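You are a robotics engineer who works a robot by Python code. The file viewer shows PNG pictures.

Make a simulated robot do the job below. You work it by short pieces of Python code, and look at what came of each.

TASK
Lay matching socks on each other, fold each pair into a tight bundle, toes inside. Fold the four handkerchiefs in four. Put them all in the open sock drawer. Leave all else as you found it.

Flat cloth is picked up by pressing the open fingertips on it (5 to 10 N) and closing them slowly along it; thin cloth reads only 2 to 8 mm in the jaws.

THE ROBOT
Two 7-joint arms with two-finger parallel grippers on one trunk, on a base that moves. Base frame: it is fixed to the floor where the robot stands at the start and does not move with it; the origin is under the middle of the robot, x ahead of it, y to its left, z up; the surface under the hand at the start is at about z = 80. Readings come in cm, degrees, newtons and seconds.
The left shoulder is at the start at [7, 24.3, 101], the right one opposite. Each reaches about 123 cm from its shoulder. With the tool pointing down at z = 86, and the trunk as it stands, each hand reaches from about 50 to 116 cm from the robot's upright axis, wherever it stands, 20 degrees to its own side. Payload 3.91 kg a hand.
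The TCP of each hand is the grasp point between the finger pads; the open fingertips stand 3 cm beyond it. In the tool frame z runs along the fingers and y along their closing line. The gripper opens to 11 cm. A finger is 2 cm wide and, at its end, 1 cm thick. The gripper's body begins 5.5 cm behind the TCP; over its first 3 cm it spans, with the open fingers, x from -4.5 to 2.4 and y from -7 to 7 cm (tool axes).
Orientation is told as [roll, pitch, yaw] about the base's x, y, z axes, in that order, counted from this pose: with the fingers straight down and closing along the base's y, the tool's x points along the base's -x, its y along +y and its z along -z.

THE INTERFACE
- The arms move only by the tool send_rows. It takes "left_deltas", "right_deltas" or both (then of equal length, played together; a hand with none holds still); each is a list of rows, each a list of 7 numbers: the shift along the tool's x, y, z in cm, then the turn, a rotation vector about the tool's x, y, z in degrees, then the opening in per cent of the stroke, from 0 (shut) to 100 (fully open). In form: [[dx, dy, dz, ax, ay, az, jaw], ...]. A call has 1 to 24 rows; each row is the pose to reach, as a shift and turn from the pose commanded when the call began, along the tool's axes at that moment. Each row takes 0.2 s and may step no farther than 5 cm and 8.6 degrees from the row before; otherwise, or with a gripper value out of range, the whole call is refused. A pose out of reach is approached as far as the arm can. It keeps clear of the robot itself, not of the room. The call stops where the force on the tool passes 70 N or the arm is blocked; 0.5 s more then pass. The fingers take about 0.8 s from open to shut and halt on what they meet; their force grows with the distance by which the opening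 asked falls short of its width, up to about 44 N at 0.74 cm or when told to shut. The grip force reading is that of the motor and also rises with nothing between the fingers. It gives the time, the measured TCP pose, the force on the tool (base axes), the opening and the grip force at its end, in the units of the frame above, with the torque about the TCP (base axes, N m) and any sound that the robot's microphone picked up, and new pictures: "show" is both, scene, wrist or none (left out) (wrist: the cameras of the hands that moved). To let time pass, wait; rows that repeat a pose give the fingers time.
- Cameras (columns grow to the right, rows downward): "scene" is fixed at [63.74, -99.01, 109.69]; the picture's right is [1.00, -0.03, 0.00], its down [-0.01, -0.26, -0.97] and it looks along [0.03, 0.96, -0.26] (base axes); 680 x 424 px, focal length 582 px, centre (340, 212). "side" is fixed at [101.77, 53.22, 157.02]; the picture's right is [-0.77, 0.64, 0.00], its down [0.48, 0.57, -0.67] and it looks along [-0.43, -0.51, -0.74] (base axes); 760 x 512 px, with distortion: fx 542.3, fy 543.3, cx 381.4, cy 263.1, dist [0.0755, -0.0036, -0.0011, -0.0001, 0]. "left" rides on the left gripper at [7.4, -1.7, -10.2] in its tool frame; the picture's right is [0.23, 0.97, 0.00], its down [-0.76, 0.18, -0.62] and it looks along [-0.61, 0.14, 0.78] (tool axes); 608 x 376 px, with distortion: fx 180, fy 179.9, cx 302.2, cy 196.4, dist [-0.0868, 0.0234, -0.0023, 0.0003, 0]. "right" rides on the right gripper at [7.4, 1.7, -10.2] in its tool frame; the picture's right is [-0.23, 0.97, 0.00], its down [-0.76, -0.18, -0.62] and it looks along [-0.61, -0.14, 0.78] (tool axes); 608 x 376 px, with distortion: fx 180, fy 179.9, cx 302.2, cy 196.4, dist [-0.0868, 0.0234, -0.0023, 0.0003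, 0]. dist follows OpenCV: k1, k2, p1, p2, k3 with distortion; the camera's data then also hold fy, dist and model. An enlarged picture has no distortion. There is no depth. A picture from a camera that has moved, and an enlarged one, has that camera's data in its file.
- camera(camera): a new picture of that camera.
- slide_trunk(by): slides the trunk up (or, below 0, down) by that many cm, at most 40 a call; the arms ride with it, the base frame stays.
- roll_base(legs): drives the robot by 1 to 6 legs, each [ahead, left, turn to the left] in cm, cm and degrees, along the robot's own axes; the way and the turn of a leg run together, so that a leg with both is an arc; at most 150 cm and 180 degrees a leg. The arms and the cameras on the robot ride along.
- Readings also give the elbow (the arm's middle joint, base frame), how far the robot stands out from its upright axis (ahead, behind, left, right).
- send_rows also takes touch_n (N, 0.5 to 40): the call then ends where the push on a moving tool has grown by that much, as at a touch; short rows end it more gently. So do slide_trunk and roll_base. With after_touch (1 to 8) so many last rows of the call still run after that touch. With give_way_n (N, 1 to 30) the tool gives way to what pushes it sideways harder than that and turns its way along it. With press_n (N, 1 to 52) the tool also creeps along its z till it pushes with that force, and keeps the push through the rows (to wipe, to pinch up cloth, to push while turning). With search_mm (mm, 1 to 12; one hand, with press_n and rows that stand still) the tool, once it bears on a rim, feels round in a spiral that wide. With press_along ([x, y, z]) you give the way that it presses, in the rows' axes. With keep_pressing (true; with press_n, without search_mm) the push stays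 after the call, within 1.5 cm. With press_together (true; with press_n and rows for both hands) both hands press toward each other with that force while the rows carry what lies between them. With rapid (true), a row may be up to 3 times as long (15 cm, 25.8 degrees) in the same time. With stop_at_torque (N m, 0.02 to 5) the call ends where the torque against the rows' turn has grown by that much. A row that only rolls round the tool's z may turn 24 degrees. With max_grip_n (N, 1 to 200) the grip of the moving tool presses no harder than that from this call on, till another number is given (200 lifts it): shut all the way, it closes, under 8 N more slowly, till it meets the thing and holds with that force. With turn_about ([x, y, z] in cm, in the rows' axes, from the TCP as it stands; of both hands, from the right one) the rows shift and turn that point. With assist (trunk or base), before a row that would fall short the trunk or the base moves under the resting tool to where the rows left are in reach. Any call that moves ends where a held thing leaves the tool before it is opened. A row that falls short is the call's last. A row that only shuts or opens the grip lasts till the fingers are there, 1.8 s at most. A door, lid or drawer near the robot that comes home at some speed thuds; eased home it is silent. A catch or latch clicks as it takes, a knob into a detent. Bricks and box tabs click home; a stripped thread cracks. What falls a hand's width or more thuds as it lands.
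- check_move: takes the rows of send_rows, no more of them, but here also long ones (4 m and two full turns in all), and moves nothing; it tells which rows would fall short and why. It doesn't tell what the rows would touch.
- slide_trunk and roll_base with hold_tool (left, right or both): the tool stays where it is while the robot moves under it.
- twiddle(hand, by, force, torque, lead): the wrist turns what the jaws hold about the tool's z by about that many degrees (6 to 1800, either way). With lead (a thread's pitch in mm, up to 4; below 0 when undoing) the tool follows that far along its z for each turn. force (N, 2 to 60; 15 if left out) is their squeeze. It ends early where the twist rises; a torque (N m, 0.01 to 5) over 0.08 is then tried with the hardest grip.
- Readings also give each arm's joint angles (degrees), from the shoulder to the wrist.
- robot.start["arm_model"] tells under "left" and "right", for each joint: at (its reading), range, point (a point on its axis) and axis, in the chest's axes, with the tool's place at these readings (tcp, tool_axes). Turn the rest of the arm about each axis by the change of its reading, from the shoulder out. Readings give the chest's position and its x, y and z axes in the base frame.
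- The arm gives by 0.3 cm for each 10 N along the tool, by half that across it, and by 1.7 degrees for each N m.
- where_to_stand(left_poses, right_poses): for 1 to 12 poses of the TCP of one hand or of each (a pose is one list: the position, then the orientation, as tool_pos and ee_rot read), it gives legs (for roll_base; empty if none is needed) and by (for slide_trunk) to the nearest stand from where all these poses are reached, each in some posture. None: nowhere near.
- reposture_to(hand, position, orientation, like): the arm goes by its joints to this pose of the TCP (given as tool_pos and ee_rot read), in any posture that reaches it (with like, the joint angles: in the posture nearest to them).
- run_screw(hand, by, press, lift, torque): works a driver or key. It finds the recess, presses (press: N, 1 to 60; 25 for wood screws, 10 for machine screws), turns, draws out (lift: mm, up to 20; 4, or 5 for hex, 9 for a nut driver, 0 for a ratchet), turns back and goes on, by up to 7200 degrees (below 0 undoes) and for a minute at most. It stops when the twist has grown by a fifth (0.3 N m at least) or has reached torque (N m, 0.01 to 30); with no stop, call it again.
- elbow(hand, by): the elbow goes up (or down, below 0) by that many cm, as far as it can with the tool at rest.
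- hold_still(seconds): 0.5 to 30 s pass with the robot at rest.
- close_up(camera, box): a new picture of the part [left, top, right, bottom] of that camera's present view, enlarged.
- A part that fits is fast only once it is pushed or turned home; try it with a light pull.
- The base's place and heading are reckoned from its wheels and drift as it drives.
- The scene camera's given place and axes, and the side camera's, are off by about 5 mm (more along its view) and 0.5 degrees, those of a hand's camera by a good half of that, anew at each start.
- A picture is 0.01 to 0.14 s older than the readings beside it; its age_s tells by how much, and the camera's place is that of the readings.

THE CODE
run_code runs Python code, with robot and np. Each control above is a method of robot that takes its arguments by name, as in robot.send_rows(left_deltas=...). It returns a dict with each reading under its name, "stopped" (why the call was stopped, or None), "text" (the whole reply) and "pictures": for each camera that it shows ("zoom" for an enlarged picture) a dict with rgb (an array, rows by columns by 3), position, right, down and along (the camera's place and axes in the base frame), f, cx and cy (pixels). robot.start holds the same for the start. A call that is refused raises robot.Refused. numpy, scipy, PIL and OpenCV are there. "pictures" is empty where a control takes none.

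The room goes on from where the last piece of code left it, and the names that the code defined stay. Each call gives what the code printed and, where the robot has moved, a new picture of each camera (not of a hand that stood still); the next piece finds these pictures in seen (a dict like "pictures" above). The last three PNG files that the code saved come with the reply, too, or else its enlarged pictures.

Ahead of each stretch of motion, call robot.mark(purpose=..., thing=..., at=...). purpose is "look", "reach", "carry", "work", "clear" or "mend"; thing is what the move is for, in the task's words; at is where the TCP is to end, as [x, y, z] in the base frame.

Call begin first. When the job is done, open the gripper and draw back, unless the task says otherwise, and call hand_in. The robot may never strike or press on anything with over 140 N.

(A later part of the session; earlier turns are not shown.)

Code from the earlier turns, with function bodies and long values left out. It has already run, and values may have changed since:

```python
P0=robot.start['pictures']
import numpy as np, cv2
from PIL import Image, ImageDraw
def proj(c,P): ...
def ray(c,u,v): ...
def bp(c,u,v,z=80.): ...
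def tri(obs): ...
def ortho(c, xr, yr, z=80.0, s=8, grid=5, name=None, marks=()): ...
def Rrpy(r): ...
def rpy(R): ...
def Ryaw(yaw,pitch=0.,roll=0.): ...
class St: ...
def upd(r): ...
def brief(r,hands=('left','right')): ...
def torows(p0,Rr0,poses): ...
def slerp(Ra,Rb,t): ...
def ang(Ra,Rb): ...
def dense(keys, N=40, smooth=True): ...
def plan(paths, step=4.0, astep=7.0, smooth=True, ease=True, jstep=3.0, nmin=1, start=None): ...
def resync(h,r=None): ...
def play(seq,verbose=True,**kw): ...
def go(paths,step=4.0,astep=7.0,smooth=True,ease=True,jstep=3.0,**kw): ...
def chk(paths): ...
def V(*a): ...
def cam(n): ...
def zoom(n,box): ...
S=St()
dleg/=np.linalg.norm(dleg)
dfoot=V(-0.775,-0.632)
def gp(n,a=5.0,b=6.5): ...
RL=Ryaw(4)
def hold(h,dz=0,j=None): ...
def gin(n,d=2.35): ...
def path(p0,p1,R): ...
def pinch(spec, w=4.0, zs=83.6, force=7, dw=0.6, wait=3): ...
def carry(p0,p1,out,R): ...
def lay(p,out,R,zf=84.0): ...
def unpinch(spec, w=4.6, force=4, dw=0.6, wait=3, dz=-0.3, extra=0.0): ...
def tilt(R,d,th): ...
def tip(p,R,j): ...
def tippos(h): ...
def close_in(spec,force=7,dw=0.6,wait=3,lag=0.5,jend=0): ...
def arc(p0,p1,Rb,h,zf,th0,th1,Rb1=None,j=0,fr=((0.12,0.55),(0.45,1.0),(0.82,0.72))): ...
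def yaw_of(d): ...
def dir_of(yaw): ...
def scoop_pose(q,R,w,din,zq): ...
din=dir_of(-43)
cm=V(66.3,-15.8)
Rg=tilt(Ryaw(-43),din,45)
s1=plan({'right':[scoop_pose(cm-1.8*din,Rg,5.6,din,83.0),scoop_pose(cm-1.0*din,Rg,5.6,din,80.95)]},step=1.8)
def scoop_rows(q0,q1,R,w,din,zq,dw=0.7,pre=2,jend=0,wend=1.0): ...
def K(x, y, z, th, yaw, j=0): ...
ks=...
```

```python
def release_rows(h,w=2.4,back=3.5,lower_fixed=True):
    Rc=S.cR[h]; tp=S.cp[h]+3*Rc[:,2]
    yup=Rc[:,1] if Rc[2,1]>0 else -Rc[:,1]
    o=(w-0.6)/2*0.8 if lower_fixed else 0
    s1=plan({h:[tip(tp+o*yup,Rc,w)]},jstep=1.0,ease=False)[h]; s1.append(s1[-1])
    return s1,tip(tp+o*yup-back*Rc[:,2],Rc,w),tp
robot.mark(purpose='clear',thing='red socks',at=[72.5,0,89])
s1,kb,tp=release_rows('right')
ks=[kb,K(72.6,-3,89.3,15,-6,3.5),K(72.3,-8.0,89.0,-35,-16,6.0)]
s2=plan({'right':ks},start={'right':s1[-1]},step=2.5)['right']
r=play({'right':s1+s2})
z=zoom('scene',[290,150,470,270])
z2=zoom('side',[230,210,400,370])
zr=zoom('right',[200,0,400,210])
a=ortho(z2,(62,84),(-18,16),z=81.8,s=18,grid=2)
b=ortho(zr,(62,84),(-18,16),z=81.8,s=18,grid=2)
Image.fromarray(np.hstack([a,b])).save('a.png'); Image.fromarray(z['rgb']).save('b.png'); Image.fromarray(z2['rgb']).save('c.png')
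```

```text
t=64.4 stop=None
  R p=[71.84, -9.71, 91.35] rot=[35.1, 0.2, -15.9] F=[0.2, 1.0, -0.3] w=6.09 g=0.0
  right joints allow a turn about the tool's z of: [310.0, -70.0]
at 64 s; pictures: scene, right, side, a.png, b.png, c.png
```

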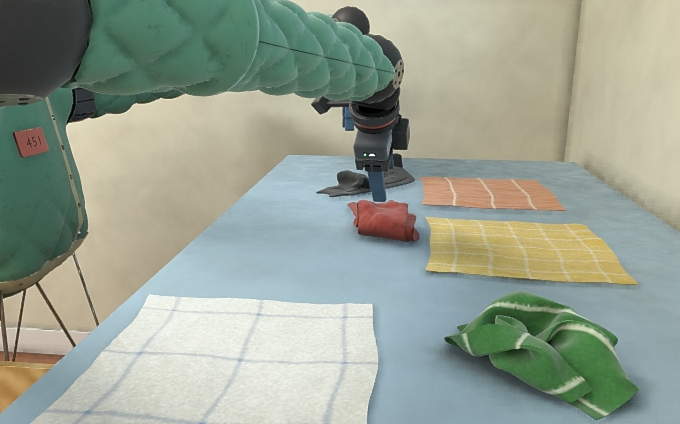

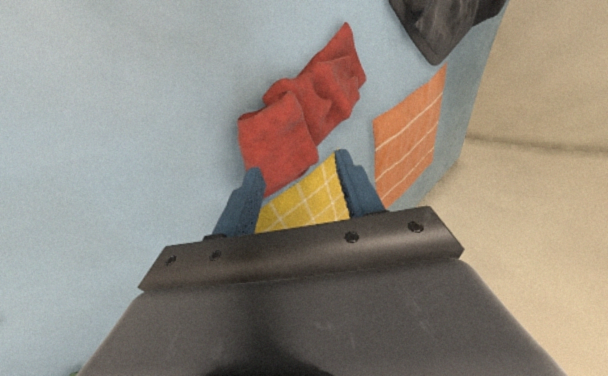

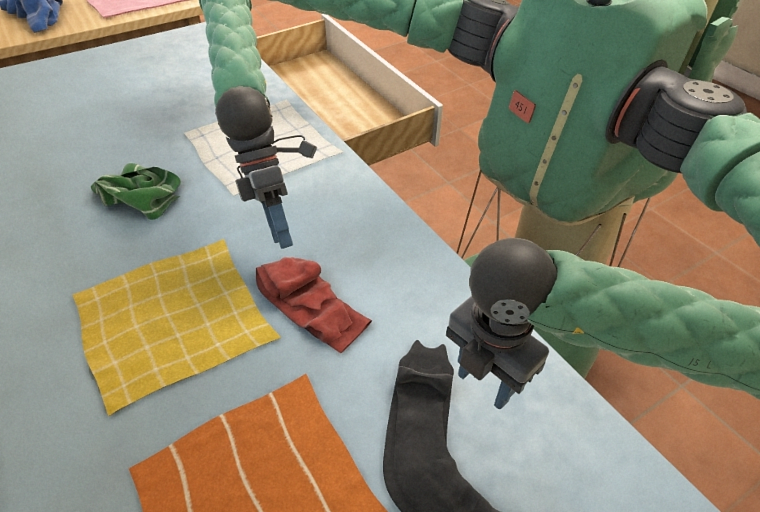

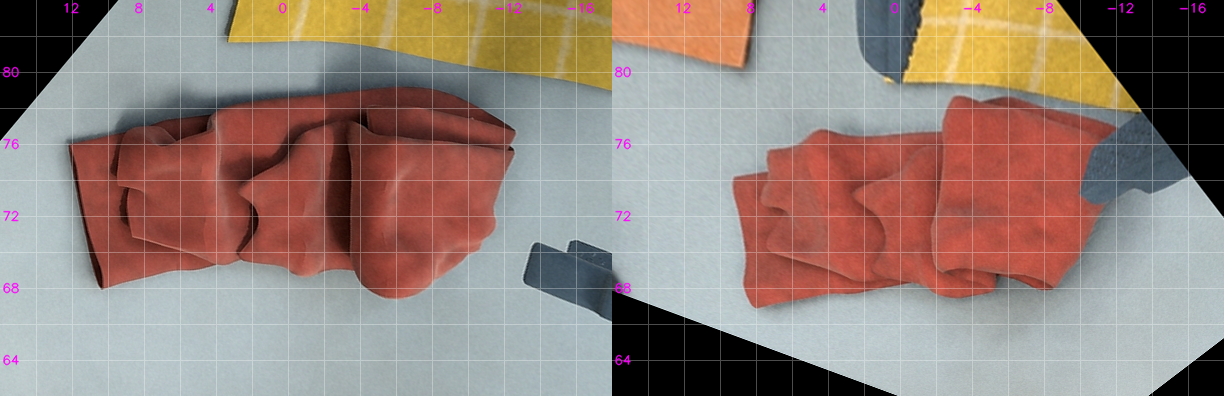

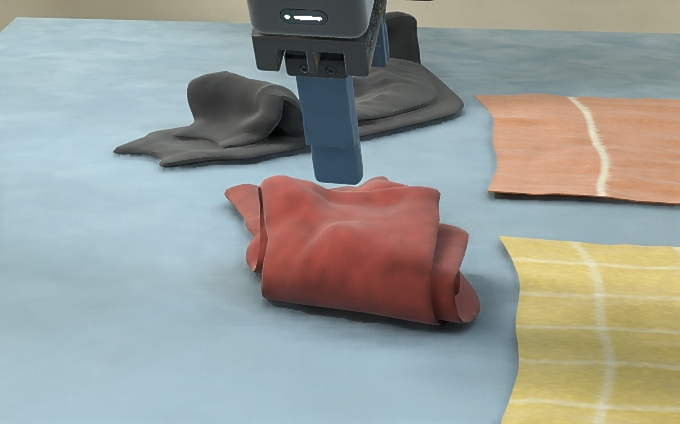

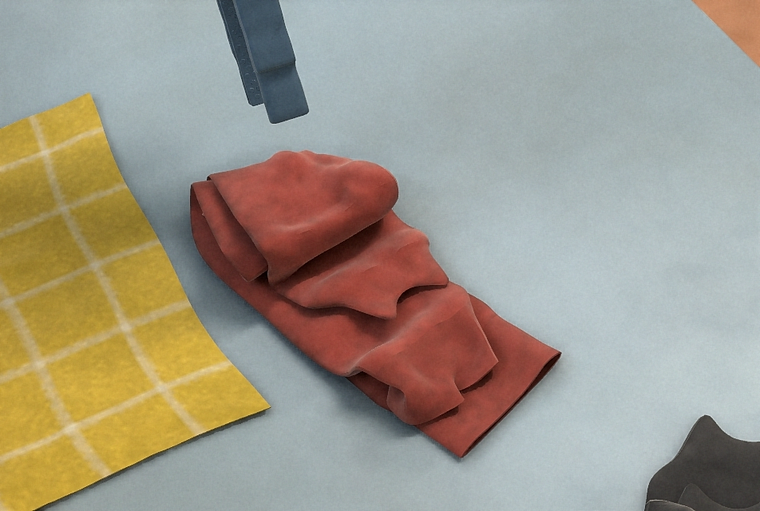

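```python
din=dir_of(-18); cm=V(72.3,-10.4); Rg=tilt(Ryaw(-18),din,45)
robot.mark(purpose='reach',thing='red socks: heel crease',at=[72.3,-10.4,83.4])
s1=plan({'right':[scoop_pose(cm-2.0*din,Rg,6.5,din,83.5),scoop_pose(cm-0.8*din,Rg,6.5,din,80.95)],
         'left':[(V(73,41,93),RL,4),(V(78,46.8,89),RL,3.2)]},step=2.6)
r=play(s1)
z=zoom('scene',[290,150,470,270])
zl=zoom('left',[200,60,420,240])
```

```text
t=66.5 stop=None
  R p=[72.08, -10.99, 85.25] rot=[44.8, 0.1, -18.1] F=[0.1, 1.1, 0.3] w=6.49 g=0.1
  L p=[77.94, 46.86, 88.88] rot=[0.0, 0.4, 3.8] F=[0.1, -0.6, -0.2] w=3.37 g=0.0
  left joints allow a turn about the tool's z of: [210.0, -130.0] | right joints allow a turn about the tool's z of: [320.0, -60.0]
at 66 s; pictures: scene, right, left, side, 081_zoom.png, 082_zoom.png
```

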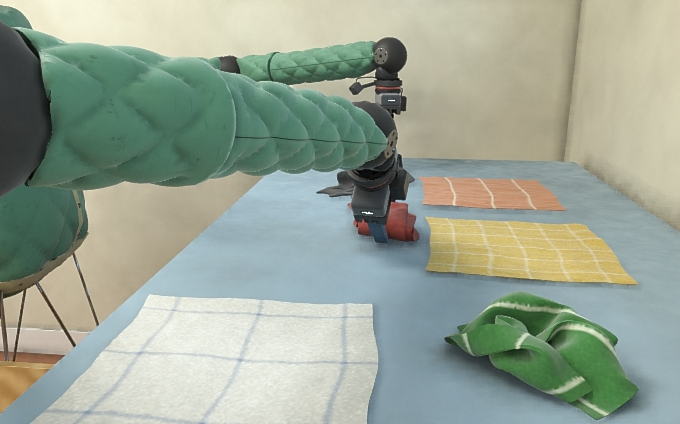

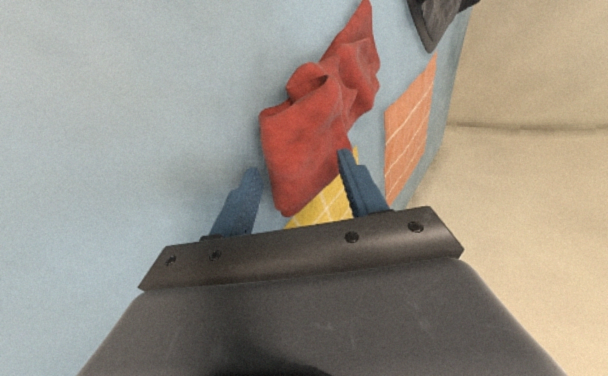

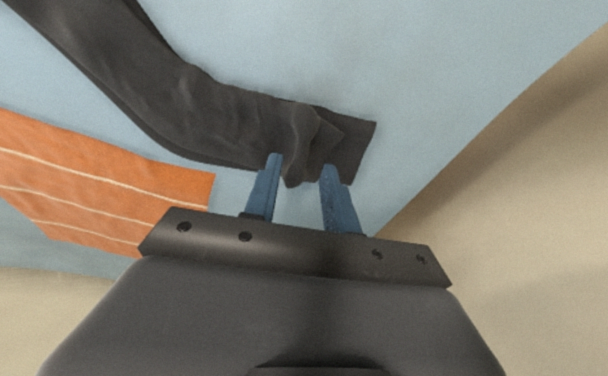

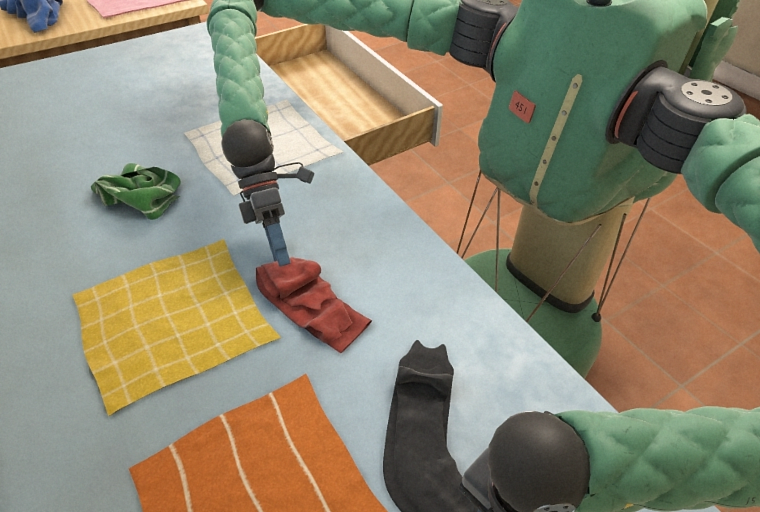

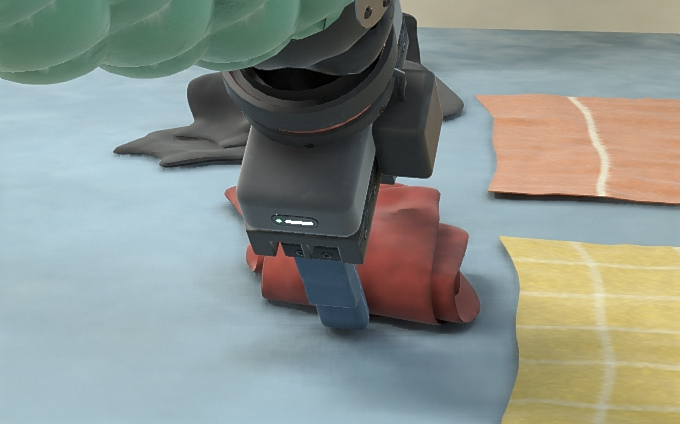

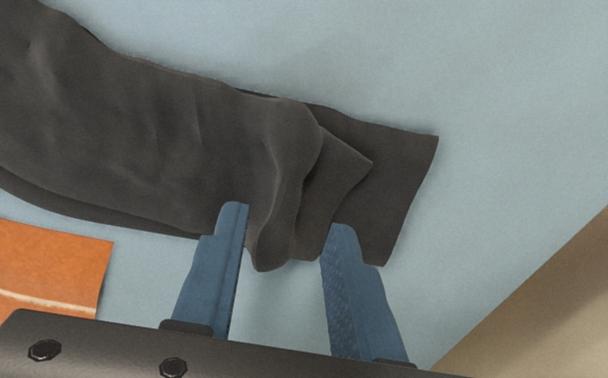

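```python
ZL_bcuff=zl
r=play({'right':scoop_rows(cm-0.8*din,cm+2.0*din,Rg,6.5,din,81.0,pre=1)})
z=zoom('scene',[290,150,470,270])
print(tippos('right'))
if r['right_width']>0.35:
    robot.mark(purpose='work',thing='red socks: roll onto the cuffs',at=[71,9.4,86.5])
    y0=tippos('right')[1]
    ks=[K(72.9,y0+1.2,85,-32,-16),K(72.7,y0+4.4,88.0,-12,-8),K(72.3,y0+8.6,88.9,8,2),K(71.9,y0+12.8,87.7,26,10),K(71.5,y0+15.5,84.6,40,15)]
    r=go({'right':ks},step=2.0,astep=6.5)
    z=zoom('scene',[290,150,470,270])
    z2=zoom('side',[230,210,400,370])
```

```text
t=68.8 stop=None
  R p=[72.41, -10.12, 83.44] rot=[45.0, 0.1, -18.1] F=[0.3, 1.6, 2.1] w=0.81 g=11.6
  right joints allow a turn about the tool's z of: [330.0, -60.0]
[73.06552504 -8.10250139 81.31868289]
t=72.5 stop=None
  R p=[71.01, 9.27, 86.84] rot=[-39.8, -0.2, 14.8] F=[-0.1, -0.8, 0.8] w=0.73 g=7.3
  right joints allow a turn about the tool's z of: [250.0, -60.0]
at 73 s; pictures: scene, right, side, 085_zoom.png, 087_zoom.png, 088_zoom.png
```

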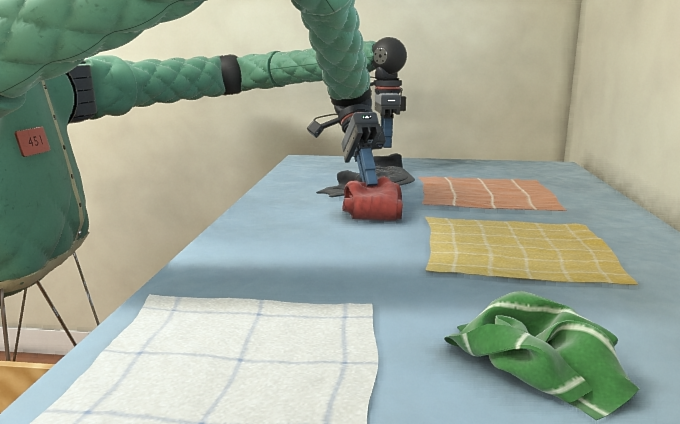

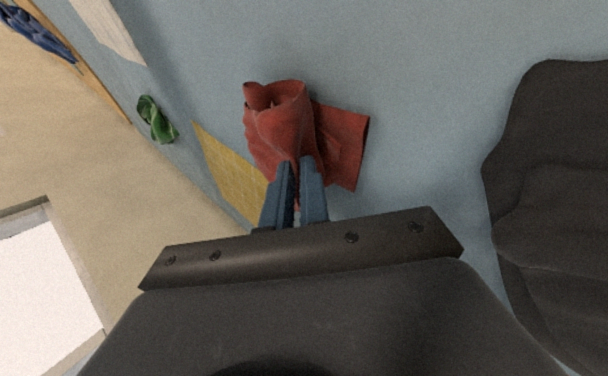

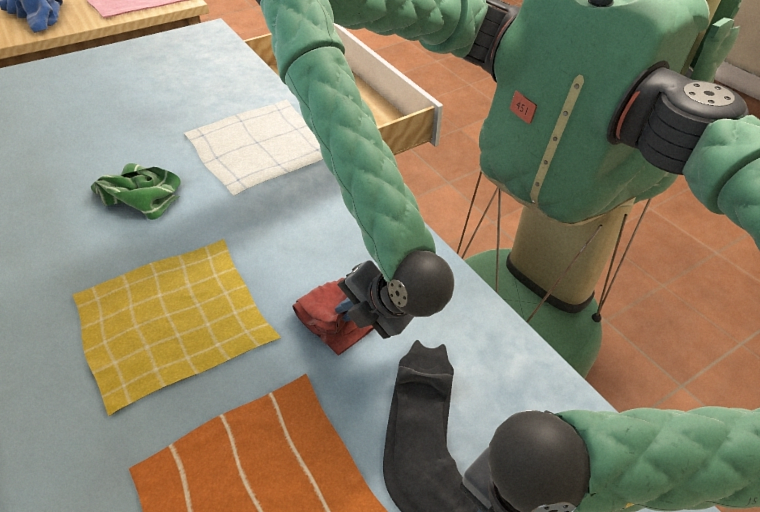

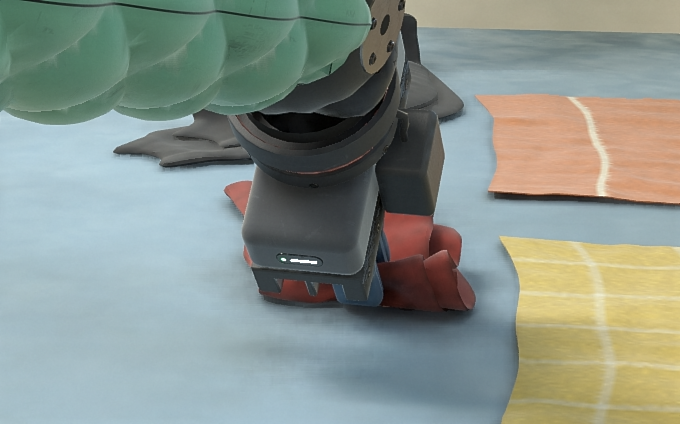

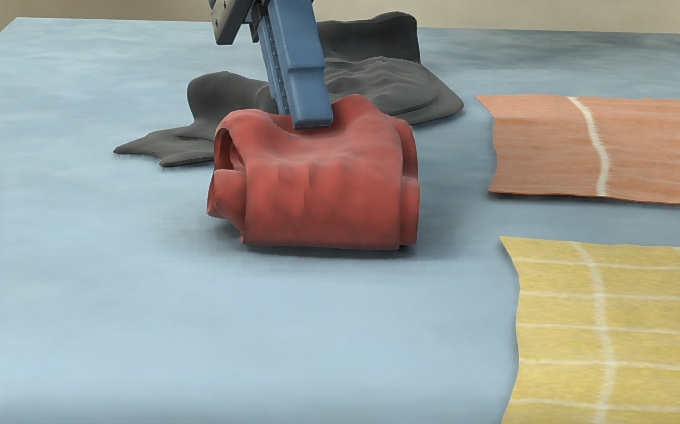

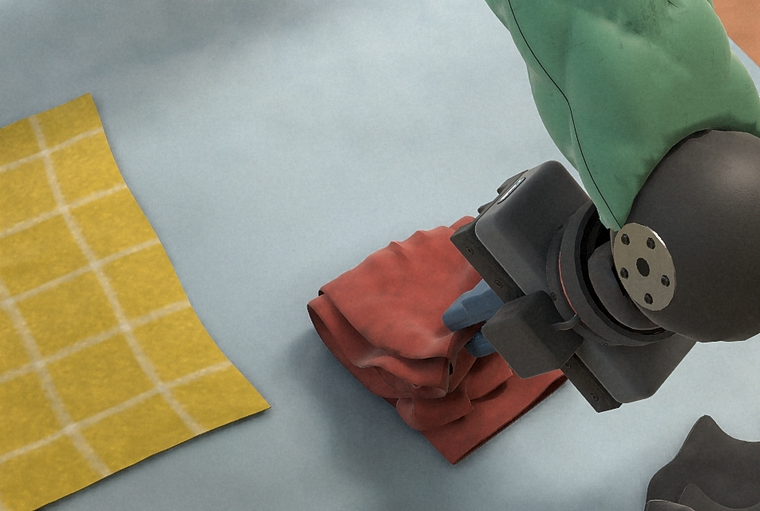

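```python
r=go({'right':[K(71.2,y0+17.0,83.5,40,15)]},step=1.0,verbose=False)
robot.mark(purpose='clear',thing='red sock bundle',at=[69,15,92])
s1,kb,tp=release_rows('right',w=2.6)
ks=[kb,K(69,15,89.5,18,-15,4),tip(V(65.5,21.5,87),tilt(Ryaw(-50),-dfoot,3.5),5.6)]
s2=plan({'right':ks},start={'right':s1[-1]},step=2.5)['right']
r=play({'right':s1+s2})
z=zoom('scene',[290,150,470,270])
z2=zoom('side',[270,260,470,440])
zr=zoom('right',[190,60,410,230])
```

```text
t=79.0 stop=None
  R p=[65.34, 21.43, 89.94] rot=[3.7, 0.1, -50.2] F=[-0.1, 0.5, 0.2] w=5.61 g=0.1
  right joints allow a turn about the tool's z of: [190.0, -130.0]
at 79 s; pictures: scene, right, side, 092_zoom.png, 093_zoom.png, 094_zoom.png
```

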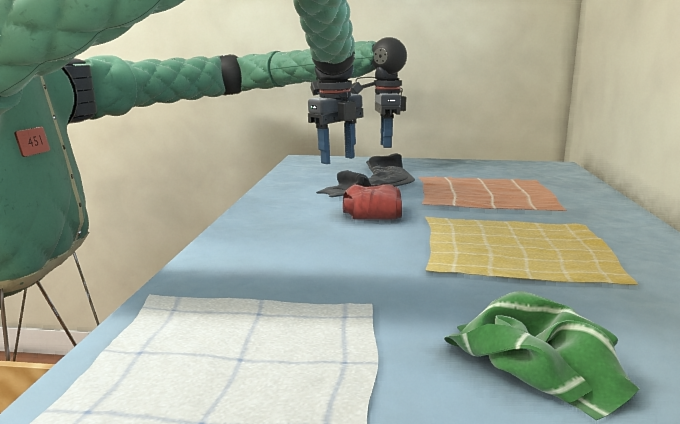

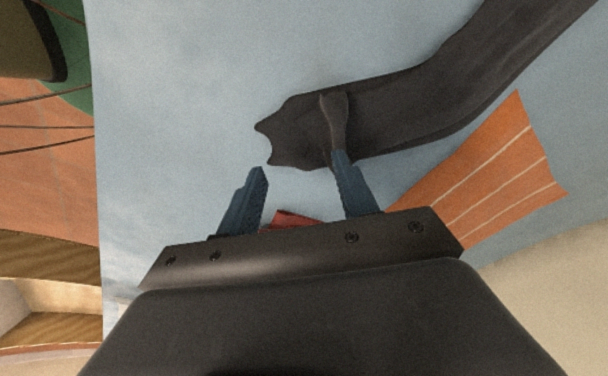

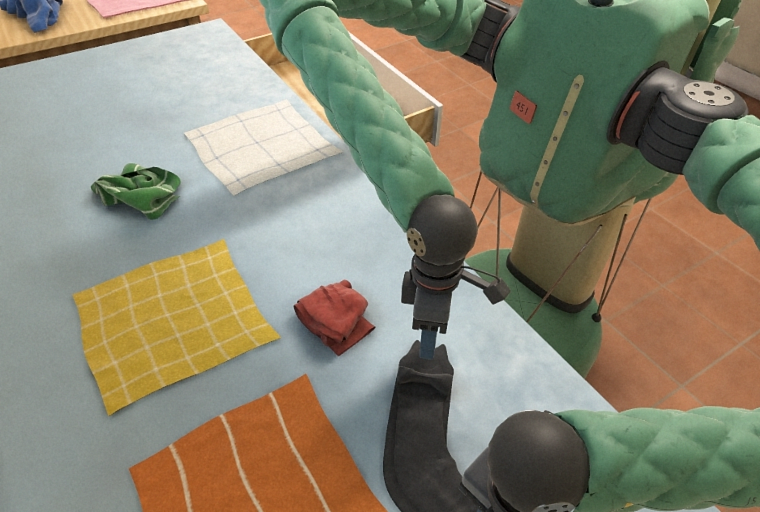

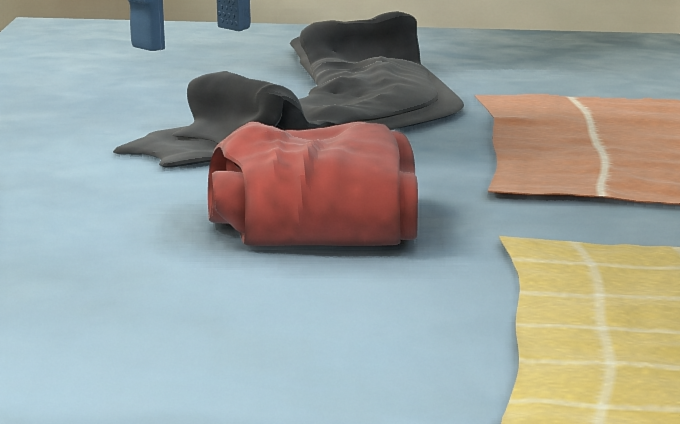

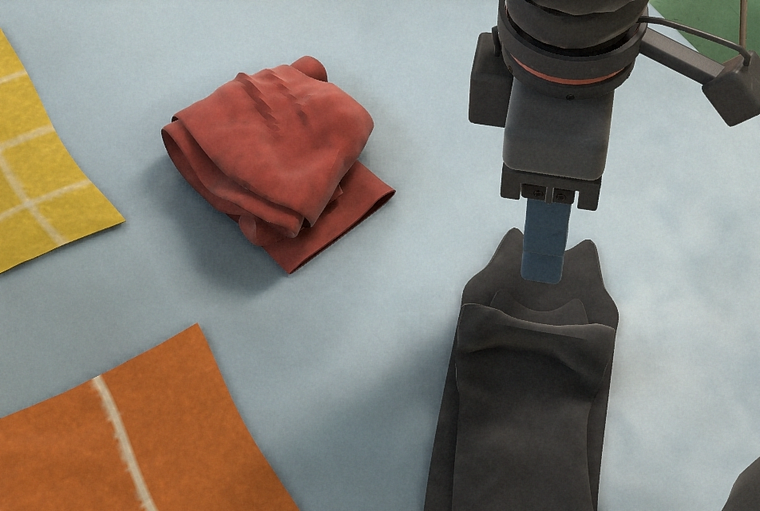

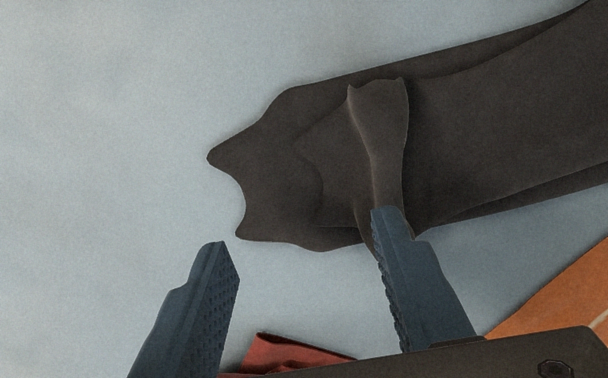

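```python
def bright(c,g=0.6):
    c=dict(c); c['rgb']=(255*(c['rgb']/255.)**g).astype(np.uint8); return c
a=ortho(bright(zr),(56,80),(12,34),z=81.0,s=24,grid=2)
b=ortho(bright(ZL_bcuff),(66,90),(34,58),z=81.5,s=24,grid=2)
Image.fromarray(np.hstack([a,b])).save('a.png')
```

```text
at 79 s; pictures: a.png
```

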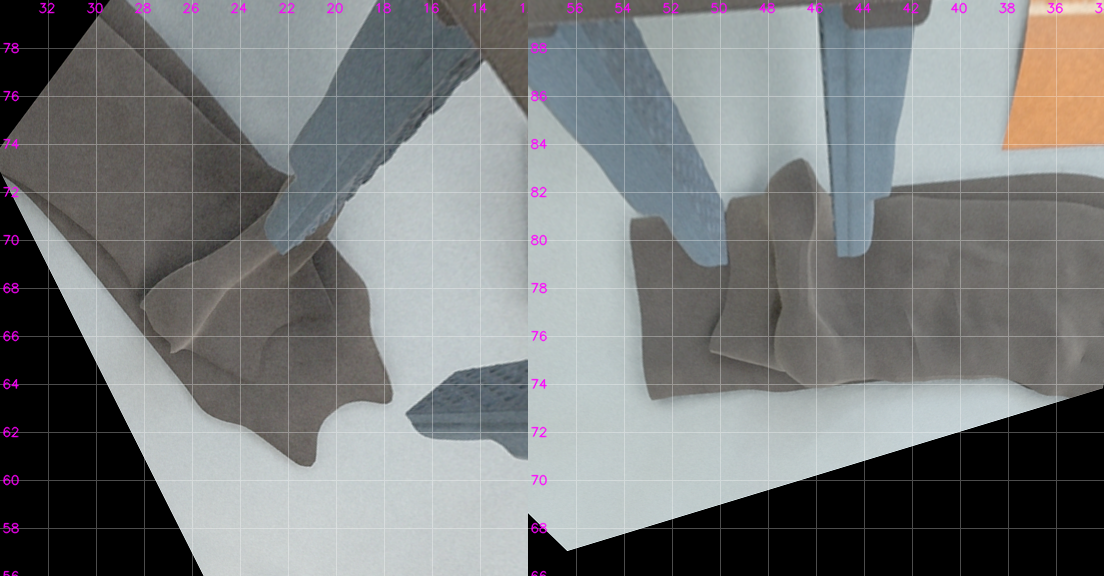

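```python
zz=zoom('scene',[0,290,120,400])
for uv in [(5,352),(40,354),(65,355)]: print(np.round(bp(P0['scene'],*uv,0),1))
print(np.round(bp(P0['scene'],566,161,80),1),np.round(bp(P0['scene'],287,155,80),1))
```

```text
[-58.8 104.8   0. ]
[-44.8 102.9   0. ]
[-35.  101.9   0. ]
[133.1  65.   80. ] [52.2 77.4 80. ]
at 79 s; pictures: 096_zoom.png
```

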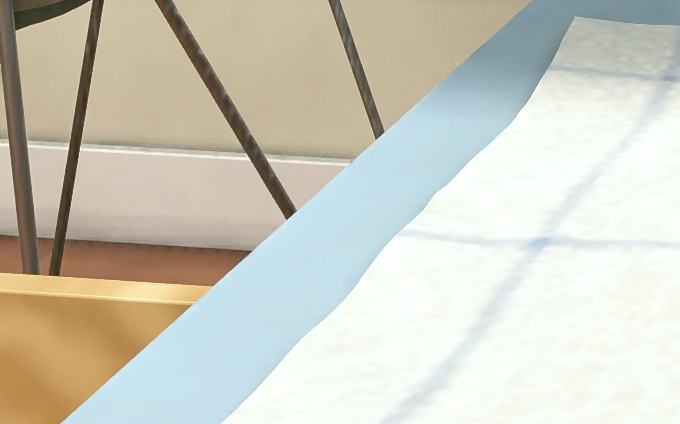

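```python
dinB=V(0.76,0.65); cT=V(67.05,23.3); Rt=tilt(Ryaw(-49.5),dinB,3.0); cC=V(77.9,46.4)
robot.mark(purpose='reach',thing='black socks: toes and cuff',at=[67,23.3,83.5])
r=go({'right':[tip(V(*cT,84.5),Rt,7.4),tip(V(*cT,80.75),Rt,7.4)],'left':[tip(V(*cC,84.5),RL,3.2),tip(V(*cC,80.8),RL,3.2)]},step=1.8,verbose=False)
robot.mark(purpose='work',thing='black socks: smooth the cuff, gather the toes',at=[69.7,25.6,83.4])
def jaw_rows(h,js,d,wait,lag=1.0):
    # d: direction in which the hand shifts by half of the change of the opening (keeps one finger still)
    w=S.cj[h]; c=S.cp[h].copy();R=S.cR[h]; rows=[(c,R,w)]*wait; jp=w
    for j in js:
        je=(1-lag)*max(j,0.5)+lag*max(jp,0.5); jp=j
        rows.append((c+V(*(np.asarray(d)*abs(w-je)/2),0),R,j))
    return rows
jr=list(np.arange(6.7,1.19,-0.68))+[0,0]
jl=list(np.linspace(3.2,7.0,7)[1:]); jl+= [7.0]*(len(jr)-len(jl))
r=play({'right':jaw_rows('right',jr,dinB,5,0.6),'left':jaw_rows('left',jl,-dleg,5,1.0)},press_n=7)
z=zoom('scene',[290,130,450,230])
zl=zoom('left',[200,60,420,240])
```

```text
t=84.4 stop=None
  R p=[69.52, 25.46, 83.35] rot=[3.1, 0.4, -49.6] F=[-1.1, -1.0, 5.5] w=0.68 g=44.1
  L p=[77.69, 48.24, 83.35] rot=[-0.3, 0.1, 4.2] F=[0.0, -2.3, 7.8] w=7.0 g=0.0
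  left joints allow a turn about the tool's z of: [200.0, -130.0] | right joints allow a turn about the tool's z of: [190.0, -120.0]
at 84 s; pictures: scene, right, left, side, 099_zoom.png, 100_zoom.png
```

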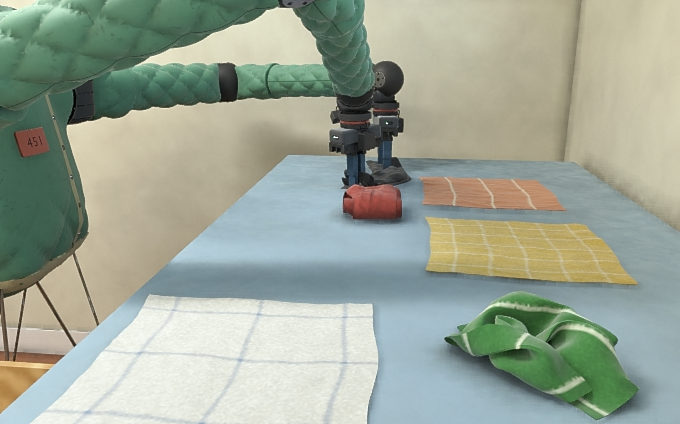

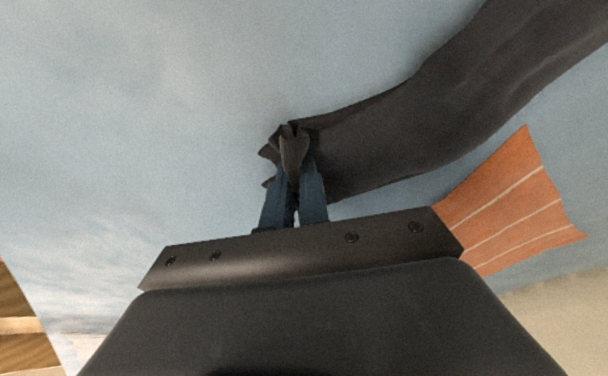

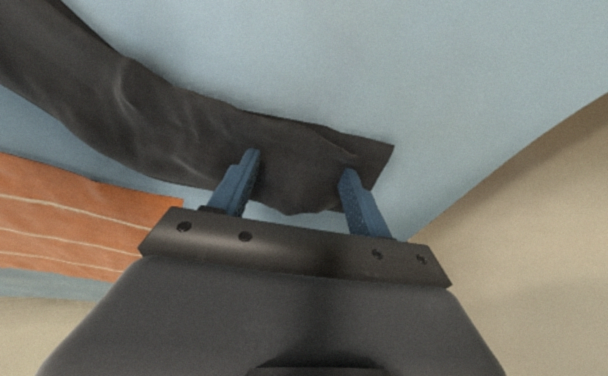

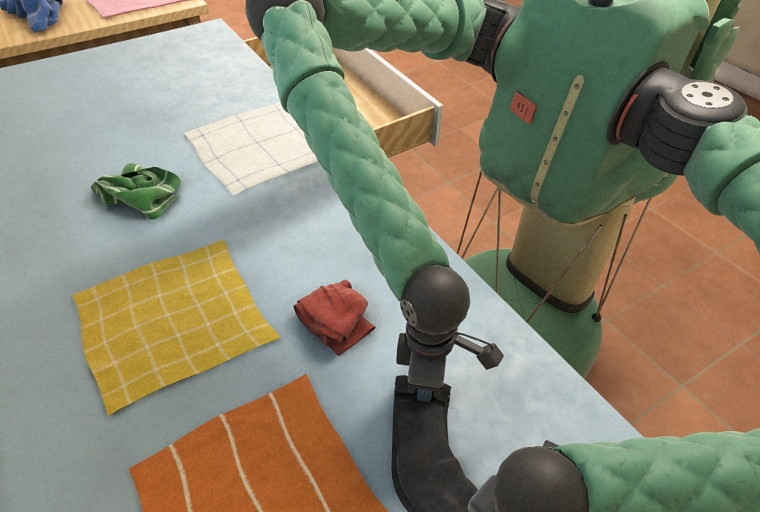

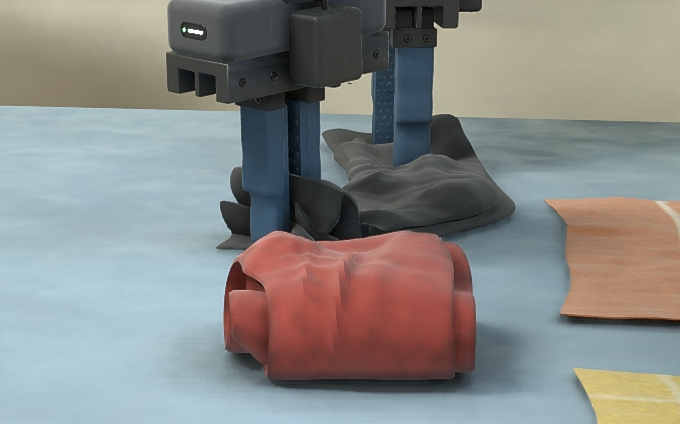

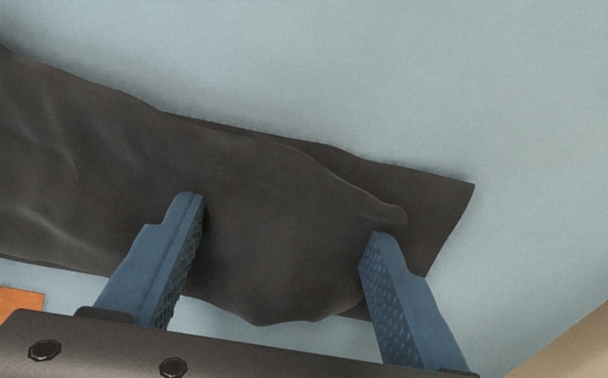

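```python
robot.mark(purpose='clear',thing='black socks',at=[63,52,96])
r=go({'left':[(S.cp['left']+V(0,0,4),RL,7),(V(72,50,93),Ryaw(-5),6.5),(V(63,52,96),Ryaw(-20),6)]},verbose=False)
p0=tippos('right')[:2]; din=V(0.70,0.714)
ks=arc(p0,p0+9.2*din,Ryaw(-49.5),6.3,82.6,-3,30,Ryaw(-44))
rr=chk({'right':ks})
if 'every row' in rr['text']:
    robot.mark(purpose='work',thing='black socks: fold the toes in',at=[77,33,85.2])
    r=go({'right':ks},step=2.0,astep=6)
    z=zoom('scene',[290,130,450,230])
    zl=zoom('left',[50,0,400,240])
```

```text
every row is in reach
t=88.9 stop=None
  R p=[77.21, 33.35, 85.11] rot=[-30.0, 0.2, -44.1] F=[0.3, -0.9, 0.3] w=0.62 g=43.9
  right joints allow a turn about the tool's z of: [250.0, -90.0]
at 89 s; pictures: scene, right, left, side, 105_zoom.png, 106_zoom.png
```

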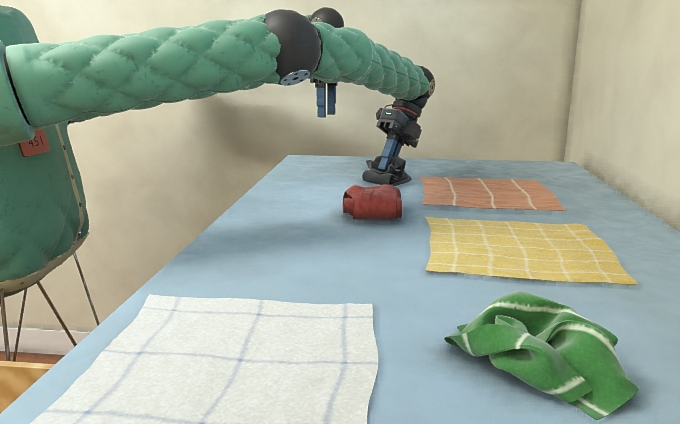

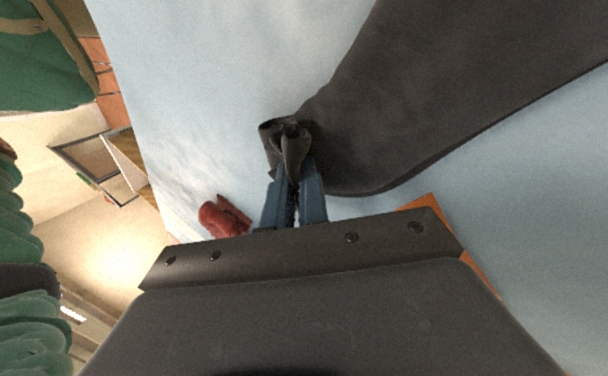

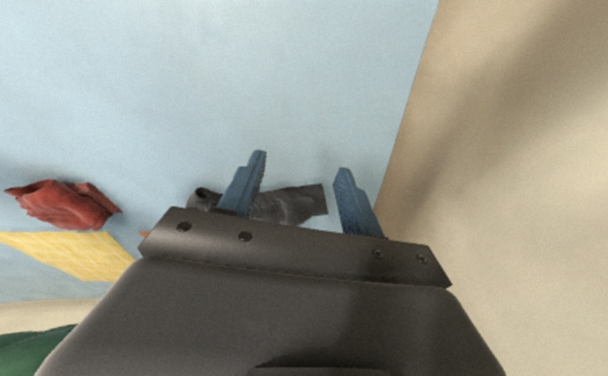

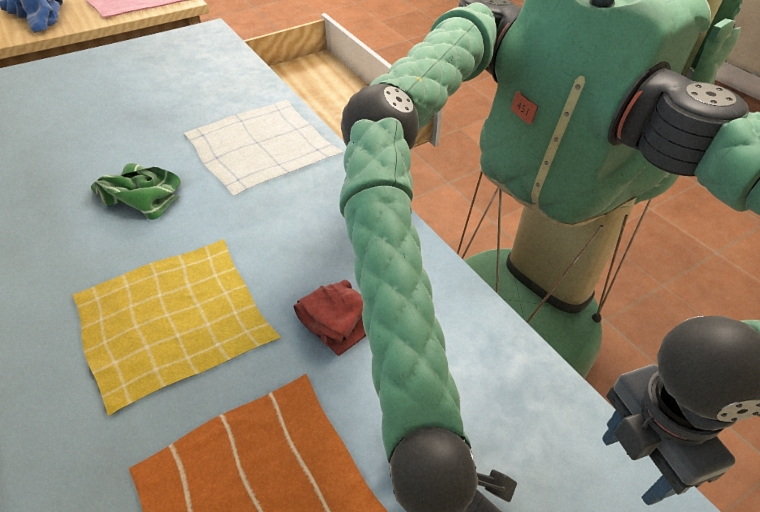

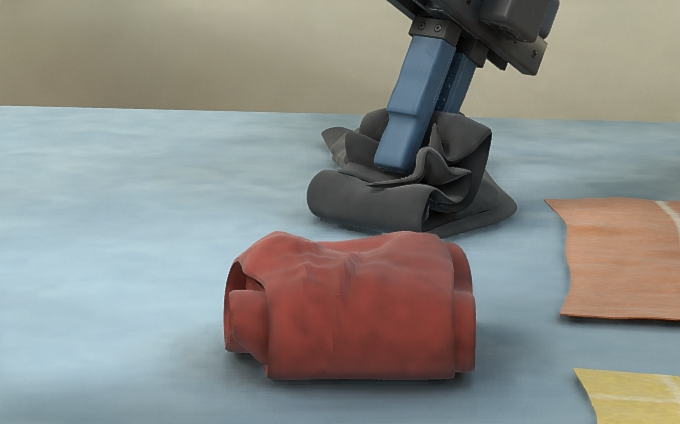

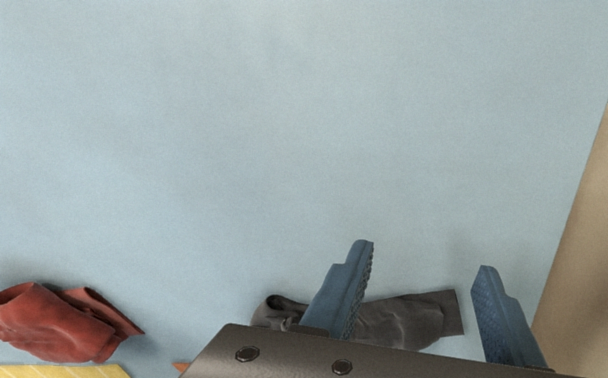

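```python
robot.mark(purpose='clear',thing='black socks',at=[80,-22,98])
s1,kb,tp=release_rows('right',w=2.2,back=5)
ks=[kb,(V(79,30,95),tilt(Ryaw(-38),-din,15),3),(V(79,6,98),Ryaw(-20),4),(V(80,-22,98),Ryaw(-10),4)]
s2=plan({'right':ks},start={'right':s1[-1]},step=4)['right']
r=play({'right':s1+s2})
din=dir_of(-42); Rg=tilt(Ryaw(-42),din,45); cm=V(72.7,28.6)
robot.mark(purpose='reach',thing='black socks: folded end',at=[71,26.5,88])
kL=[(V(66,38,95),tilt(Ryaw(-33),din,22),6),scoop_pose(cm-2.5*din,Rg,6.3,din,85)]
chk({'left':kL})
r=go({'left':kL},step=3.5)
z=zoom('scene',[290,130,450,230])
z2=zoom('side',[350,350,520,512])
zl=zoom('left',[220,10,440,220])
a=ortho(bright(z2),(62,88),(20,56),z=81.6,s=17,grid=2)
b=ortho(bright(zl),(62,88),(20,56),z=81.6,s=17,grid=2)
Image.fromarray(np.hstack([a,b])).save('a.png'); Image.fromarray(z['rgb']).save('b.png'); Image.fromarray(bright(zl)['rgb']).save('c.png')
```

```text
!! off right [-1.78 56.29 -9.04] 44.1
t=90.9 stop=None
  R p=[78.22, 34.29, 88.96] rot=[-29.0, 0.3, -43.6] F=[0.3, -1.4, 0.1] w=2.22 g=0.1
  right hand out of reach, approached as far as the arm can: row 6 (row 6: joint 2, 6 at its end (1 is at the shoulder); short by 1.3 cm and 0.0 degrees) | right joints allow a turn about the tool's z of: [250.0, -90.0]
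every row is in reach
t=93.6 stop=None
  L p=[70.99, 26.96, 89.14] rot=[45.1, 0.3, -42.1] F=[0.3, 0.2, -1.8] w=6.29 g=0.0
  left joints allow a turn about the tool's z of: [100.0, -150.0]
at 94 s; pictures: scene, right, left, side, a.png, b.png, c.png
```

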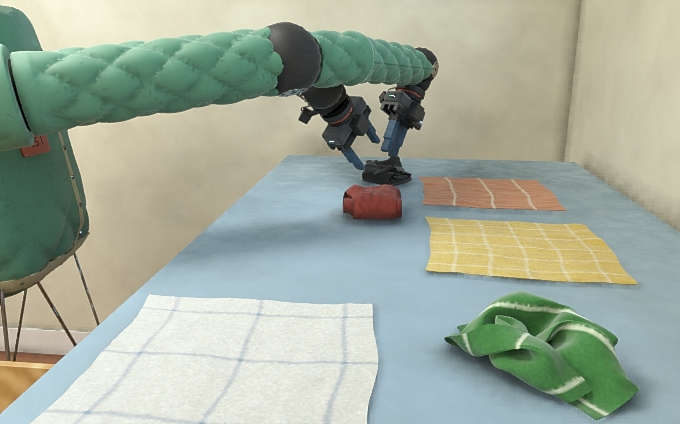

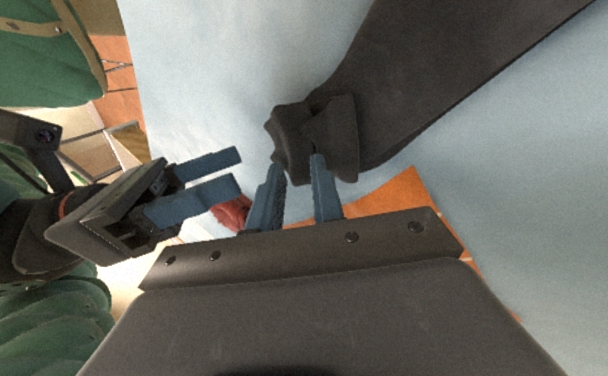

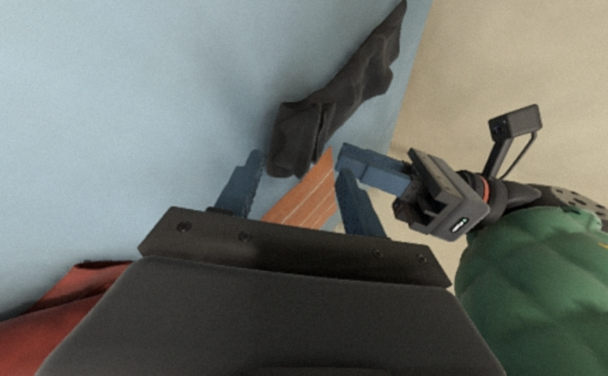

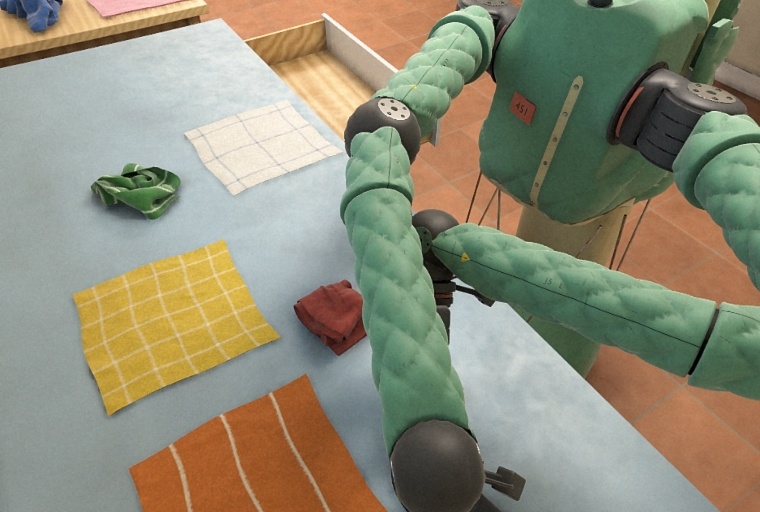

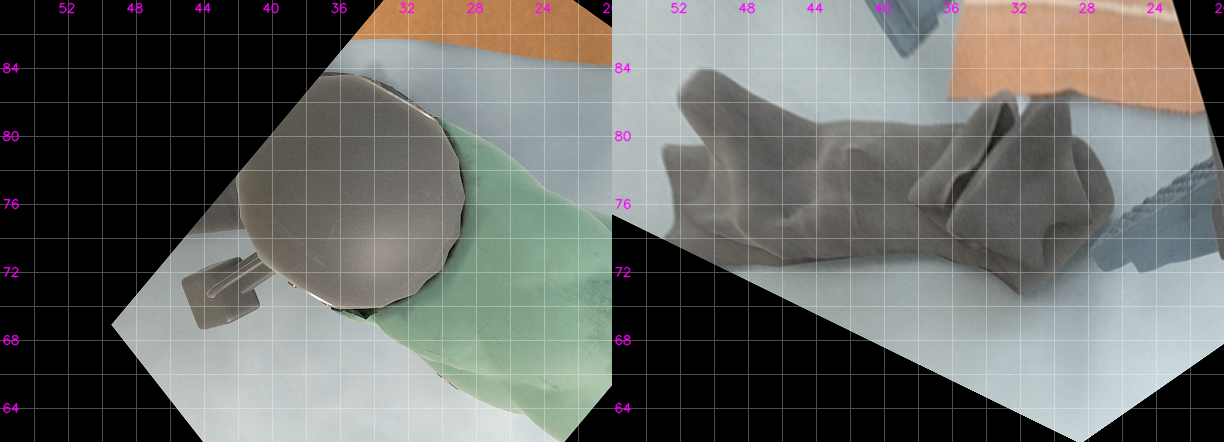

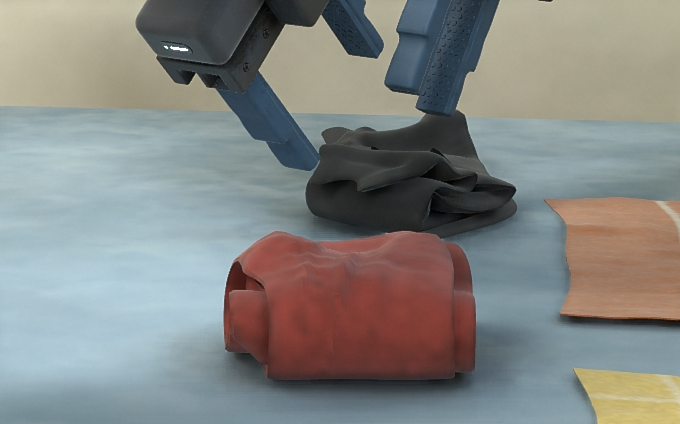

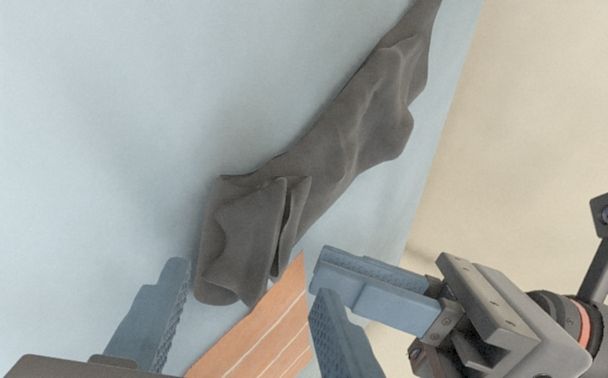

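```python
class Halt(Exception): pass
def play(seq,verbose=True,allow=False,**kw):
    n=len(next(iter(seq.values()))); nch=int(np.ceil(n/24)); b=np.linspace(0,n,nch+1).astype(int)
    for a,e in zip(b[:-1],b[1:]):
        args={h+'_deltas':torows(S.cp[h],S.cR[h],seq[h][a:e]) for h in seq}
        r=upd(robot.send_rows(**args,**{'show':'none',**kw})); bad=bool(r['stopped']) or 'out of reach' in r['text']
        for h in seq:
            S.cp[h]=np.array(seq[h][e-1][0],float); S.cR[h]=seq[h][e-1][1]; S.cj[h]=seq[h][e-1][2]
            off=np.linalg.norm(S.cp[h]-S.p[h])>0.7 or ang(S.cR[h],S.R[h])>2.5
            if bad or 'press_n' in kw or off:
                if off and not 'press_n' in kw: print('  !! off',h,np.round(S.p[h]-S.cp[h],2),round(ang(S.cR[h],S.R[h]),1))
                resync(h)
                S.cp[h]=S.cp[h]-np.array([0,0,0.03*max(0,S.f[h][2]-1)])
                if bad and S.w[h]>1.2: S.cj[h]=S.w[h]
        if bad:
            brief(r,tuple(seq))
            if allow: return r
            raise Halt()
    if verbose: brief(r,tuple(seq))
    return r
def chkseq(seq):
    n=len(next(iter(seq.values()))); idx=np.unique(np.linspace(0,n-1,min(n,24)).round().astype(int))
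    args={h+'_deltas':torows(S.cp[h],S.cR[h],[seq[h][i] for i in idx]) for h in seq}
    t=robot.check_move(**args)['text']
    ok='every row is in reach' in t
    if not ok: print('CHECK:',t)
    return ok
def safe(seq,**kw):
    if not chkseq(seq): raise Halt('check')
    return play(seq,**kw)
def go(paths,step=4.0,astep=7.0,smooth=True,ease=True,jstep=3.0,**kw):
    return safe(plan(paths,step,astep,smooth,ease,jstep),**kw)
print(S.last['text'])
S.cj['right']=2.2
ks=[(V(81,33,92),tilt(Ryaw(-42),-din,18),2.5),(V(85,25,97),Ryaw(-34),3),(V(87,3,100),Ryaw(-20),4),(V(84,-22,98),Ryaw(-10),4)]
sR=plan({'right':ks},step=3.5)
print(chkseq(sR))
```

```text
t: 93.6
left_tool_pos: [70.99, 26.96, 89.14]
left_ee_rot: [45.1, 0.3, -42.1]
left_force: [0.3, 0.2, -1.8]
left_ft_torque: [0.12, -0.09, 0.0]
left_width: 6.29
left_grip_force: 0.0
left_joint angles: [102.2, 49.8, -101.3, 125.2, 55.8, -107.8, 27.9]
left_elbow: [43.9, 63.2, 108.3]
right_tool_pos: [78.17, 34.4, 88.98]
right_ee_rot: [-29.1, 0.3, -43.5]
right_force: [-0.1, -1.6, 0.1]
right_ft_torque: [0.18, 0.02, -0.06]
right_width: 2.22
right_grip_force: 0.1
right_joint angles: [99.5, -21.8, -102.6, 39.5, -65.0, 114.5, -75.4]
right_elbow: [55.3, -0.8, 108.4]
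left joints allow a turn about the tool's z of: [100.0, -150.0]
trunk travel left (down, up): [-45.5, 48.5]
robot x, y, heading: [-0.0, 0.01, -0.2]
stands out: [91.0, 27.0, 72.0, 33.0]
chest position: [1.04, 0.5, 100.99]
chest axes: [[0.9999, 0.0001, -0.0103], [-0.0002, 1.0, -0.0049], [0.0103, 0.0049, 0.9999]]
True
at 94 s; pictures: scene, side
```

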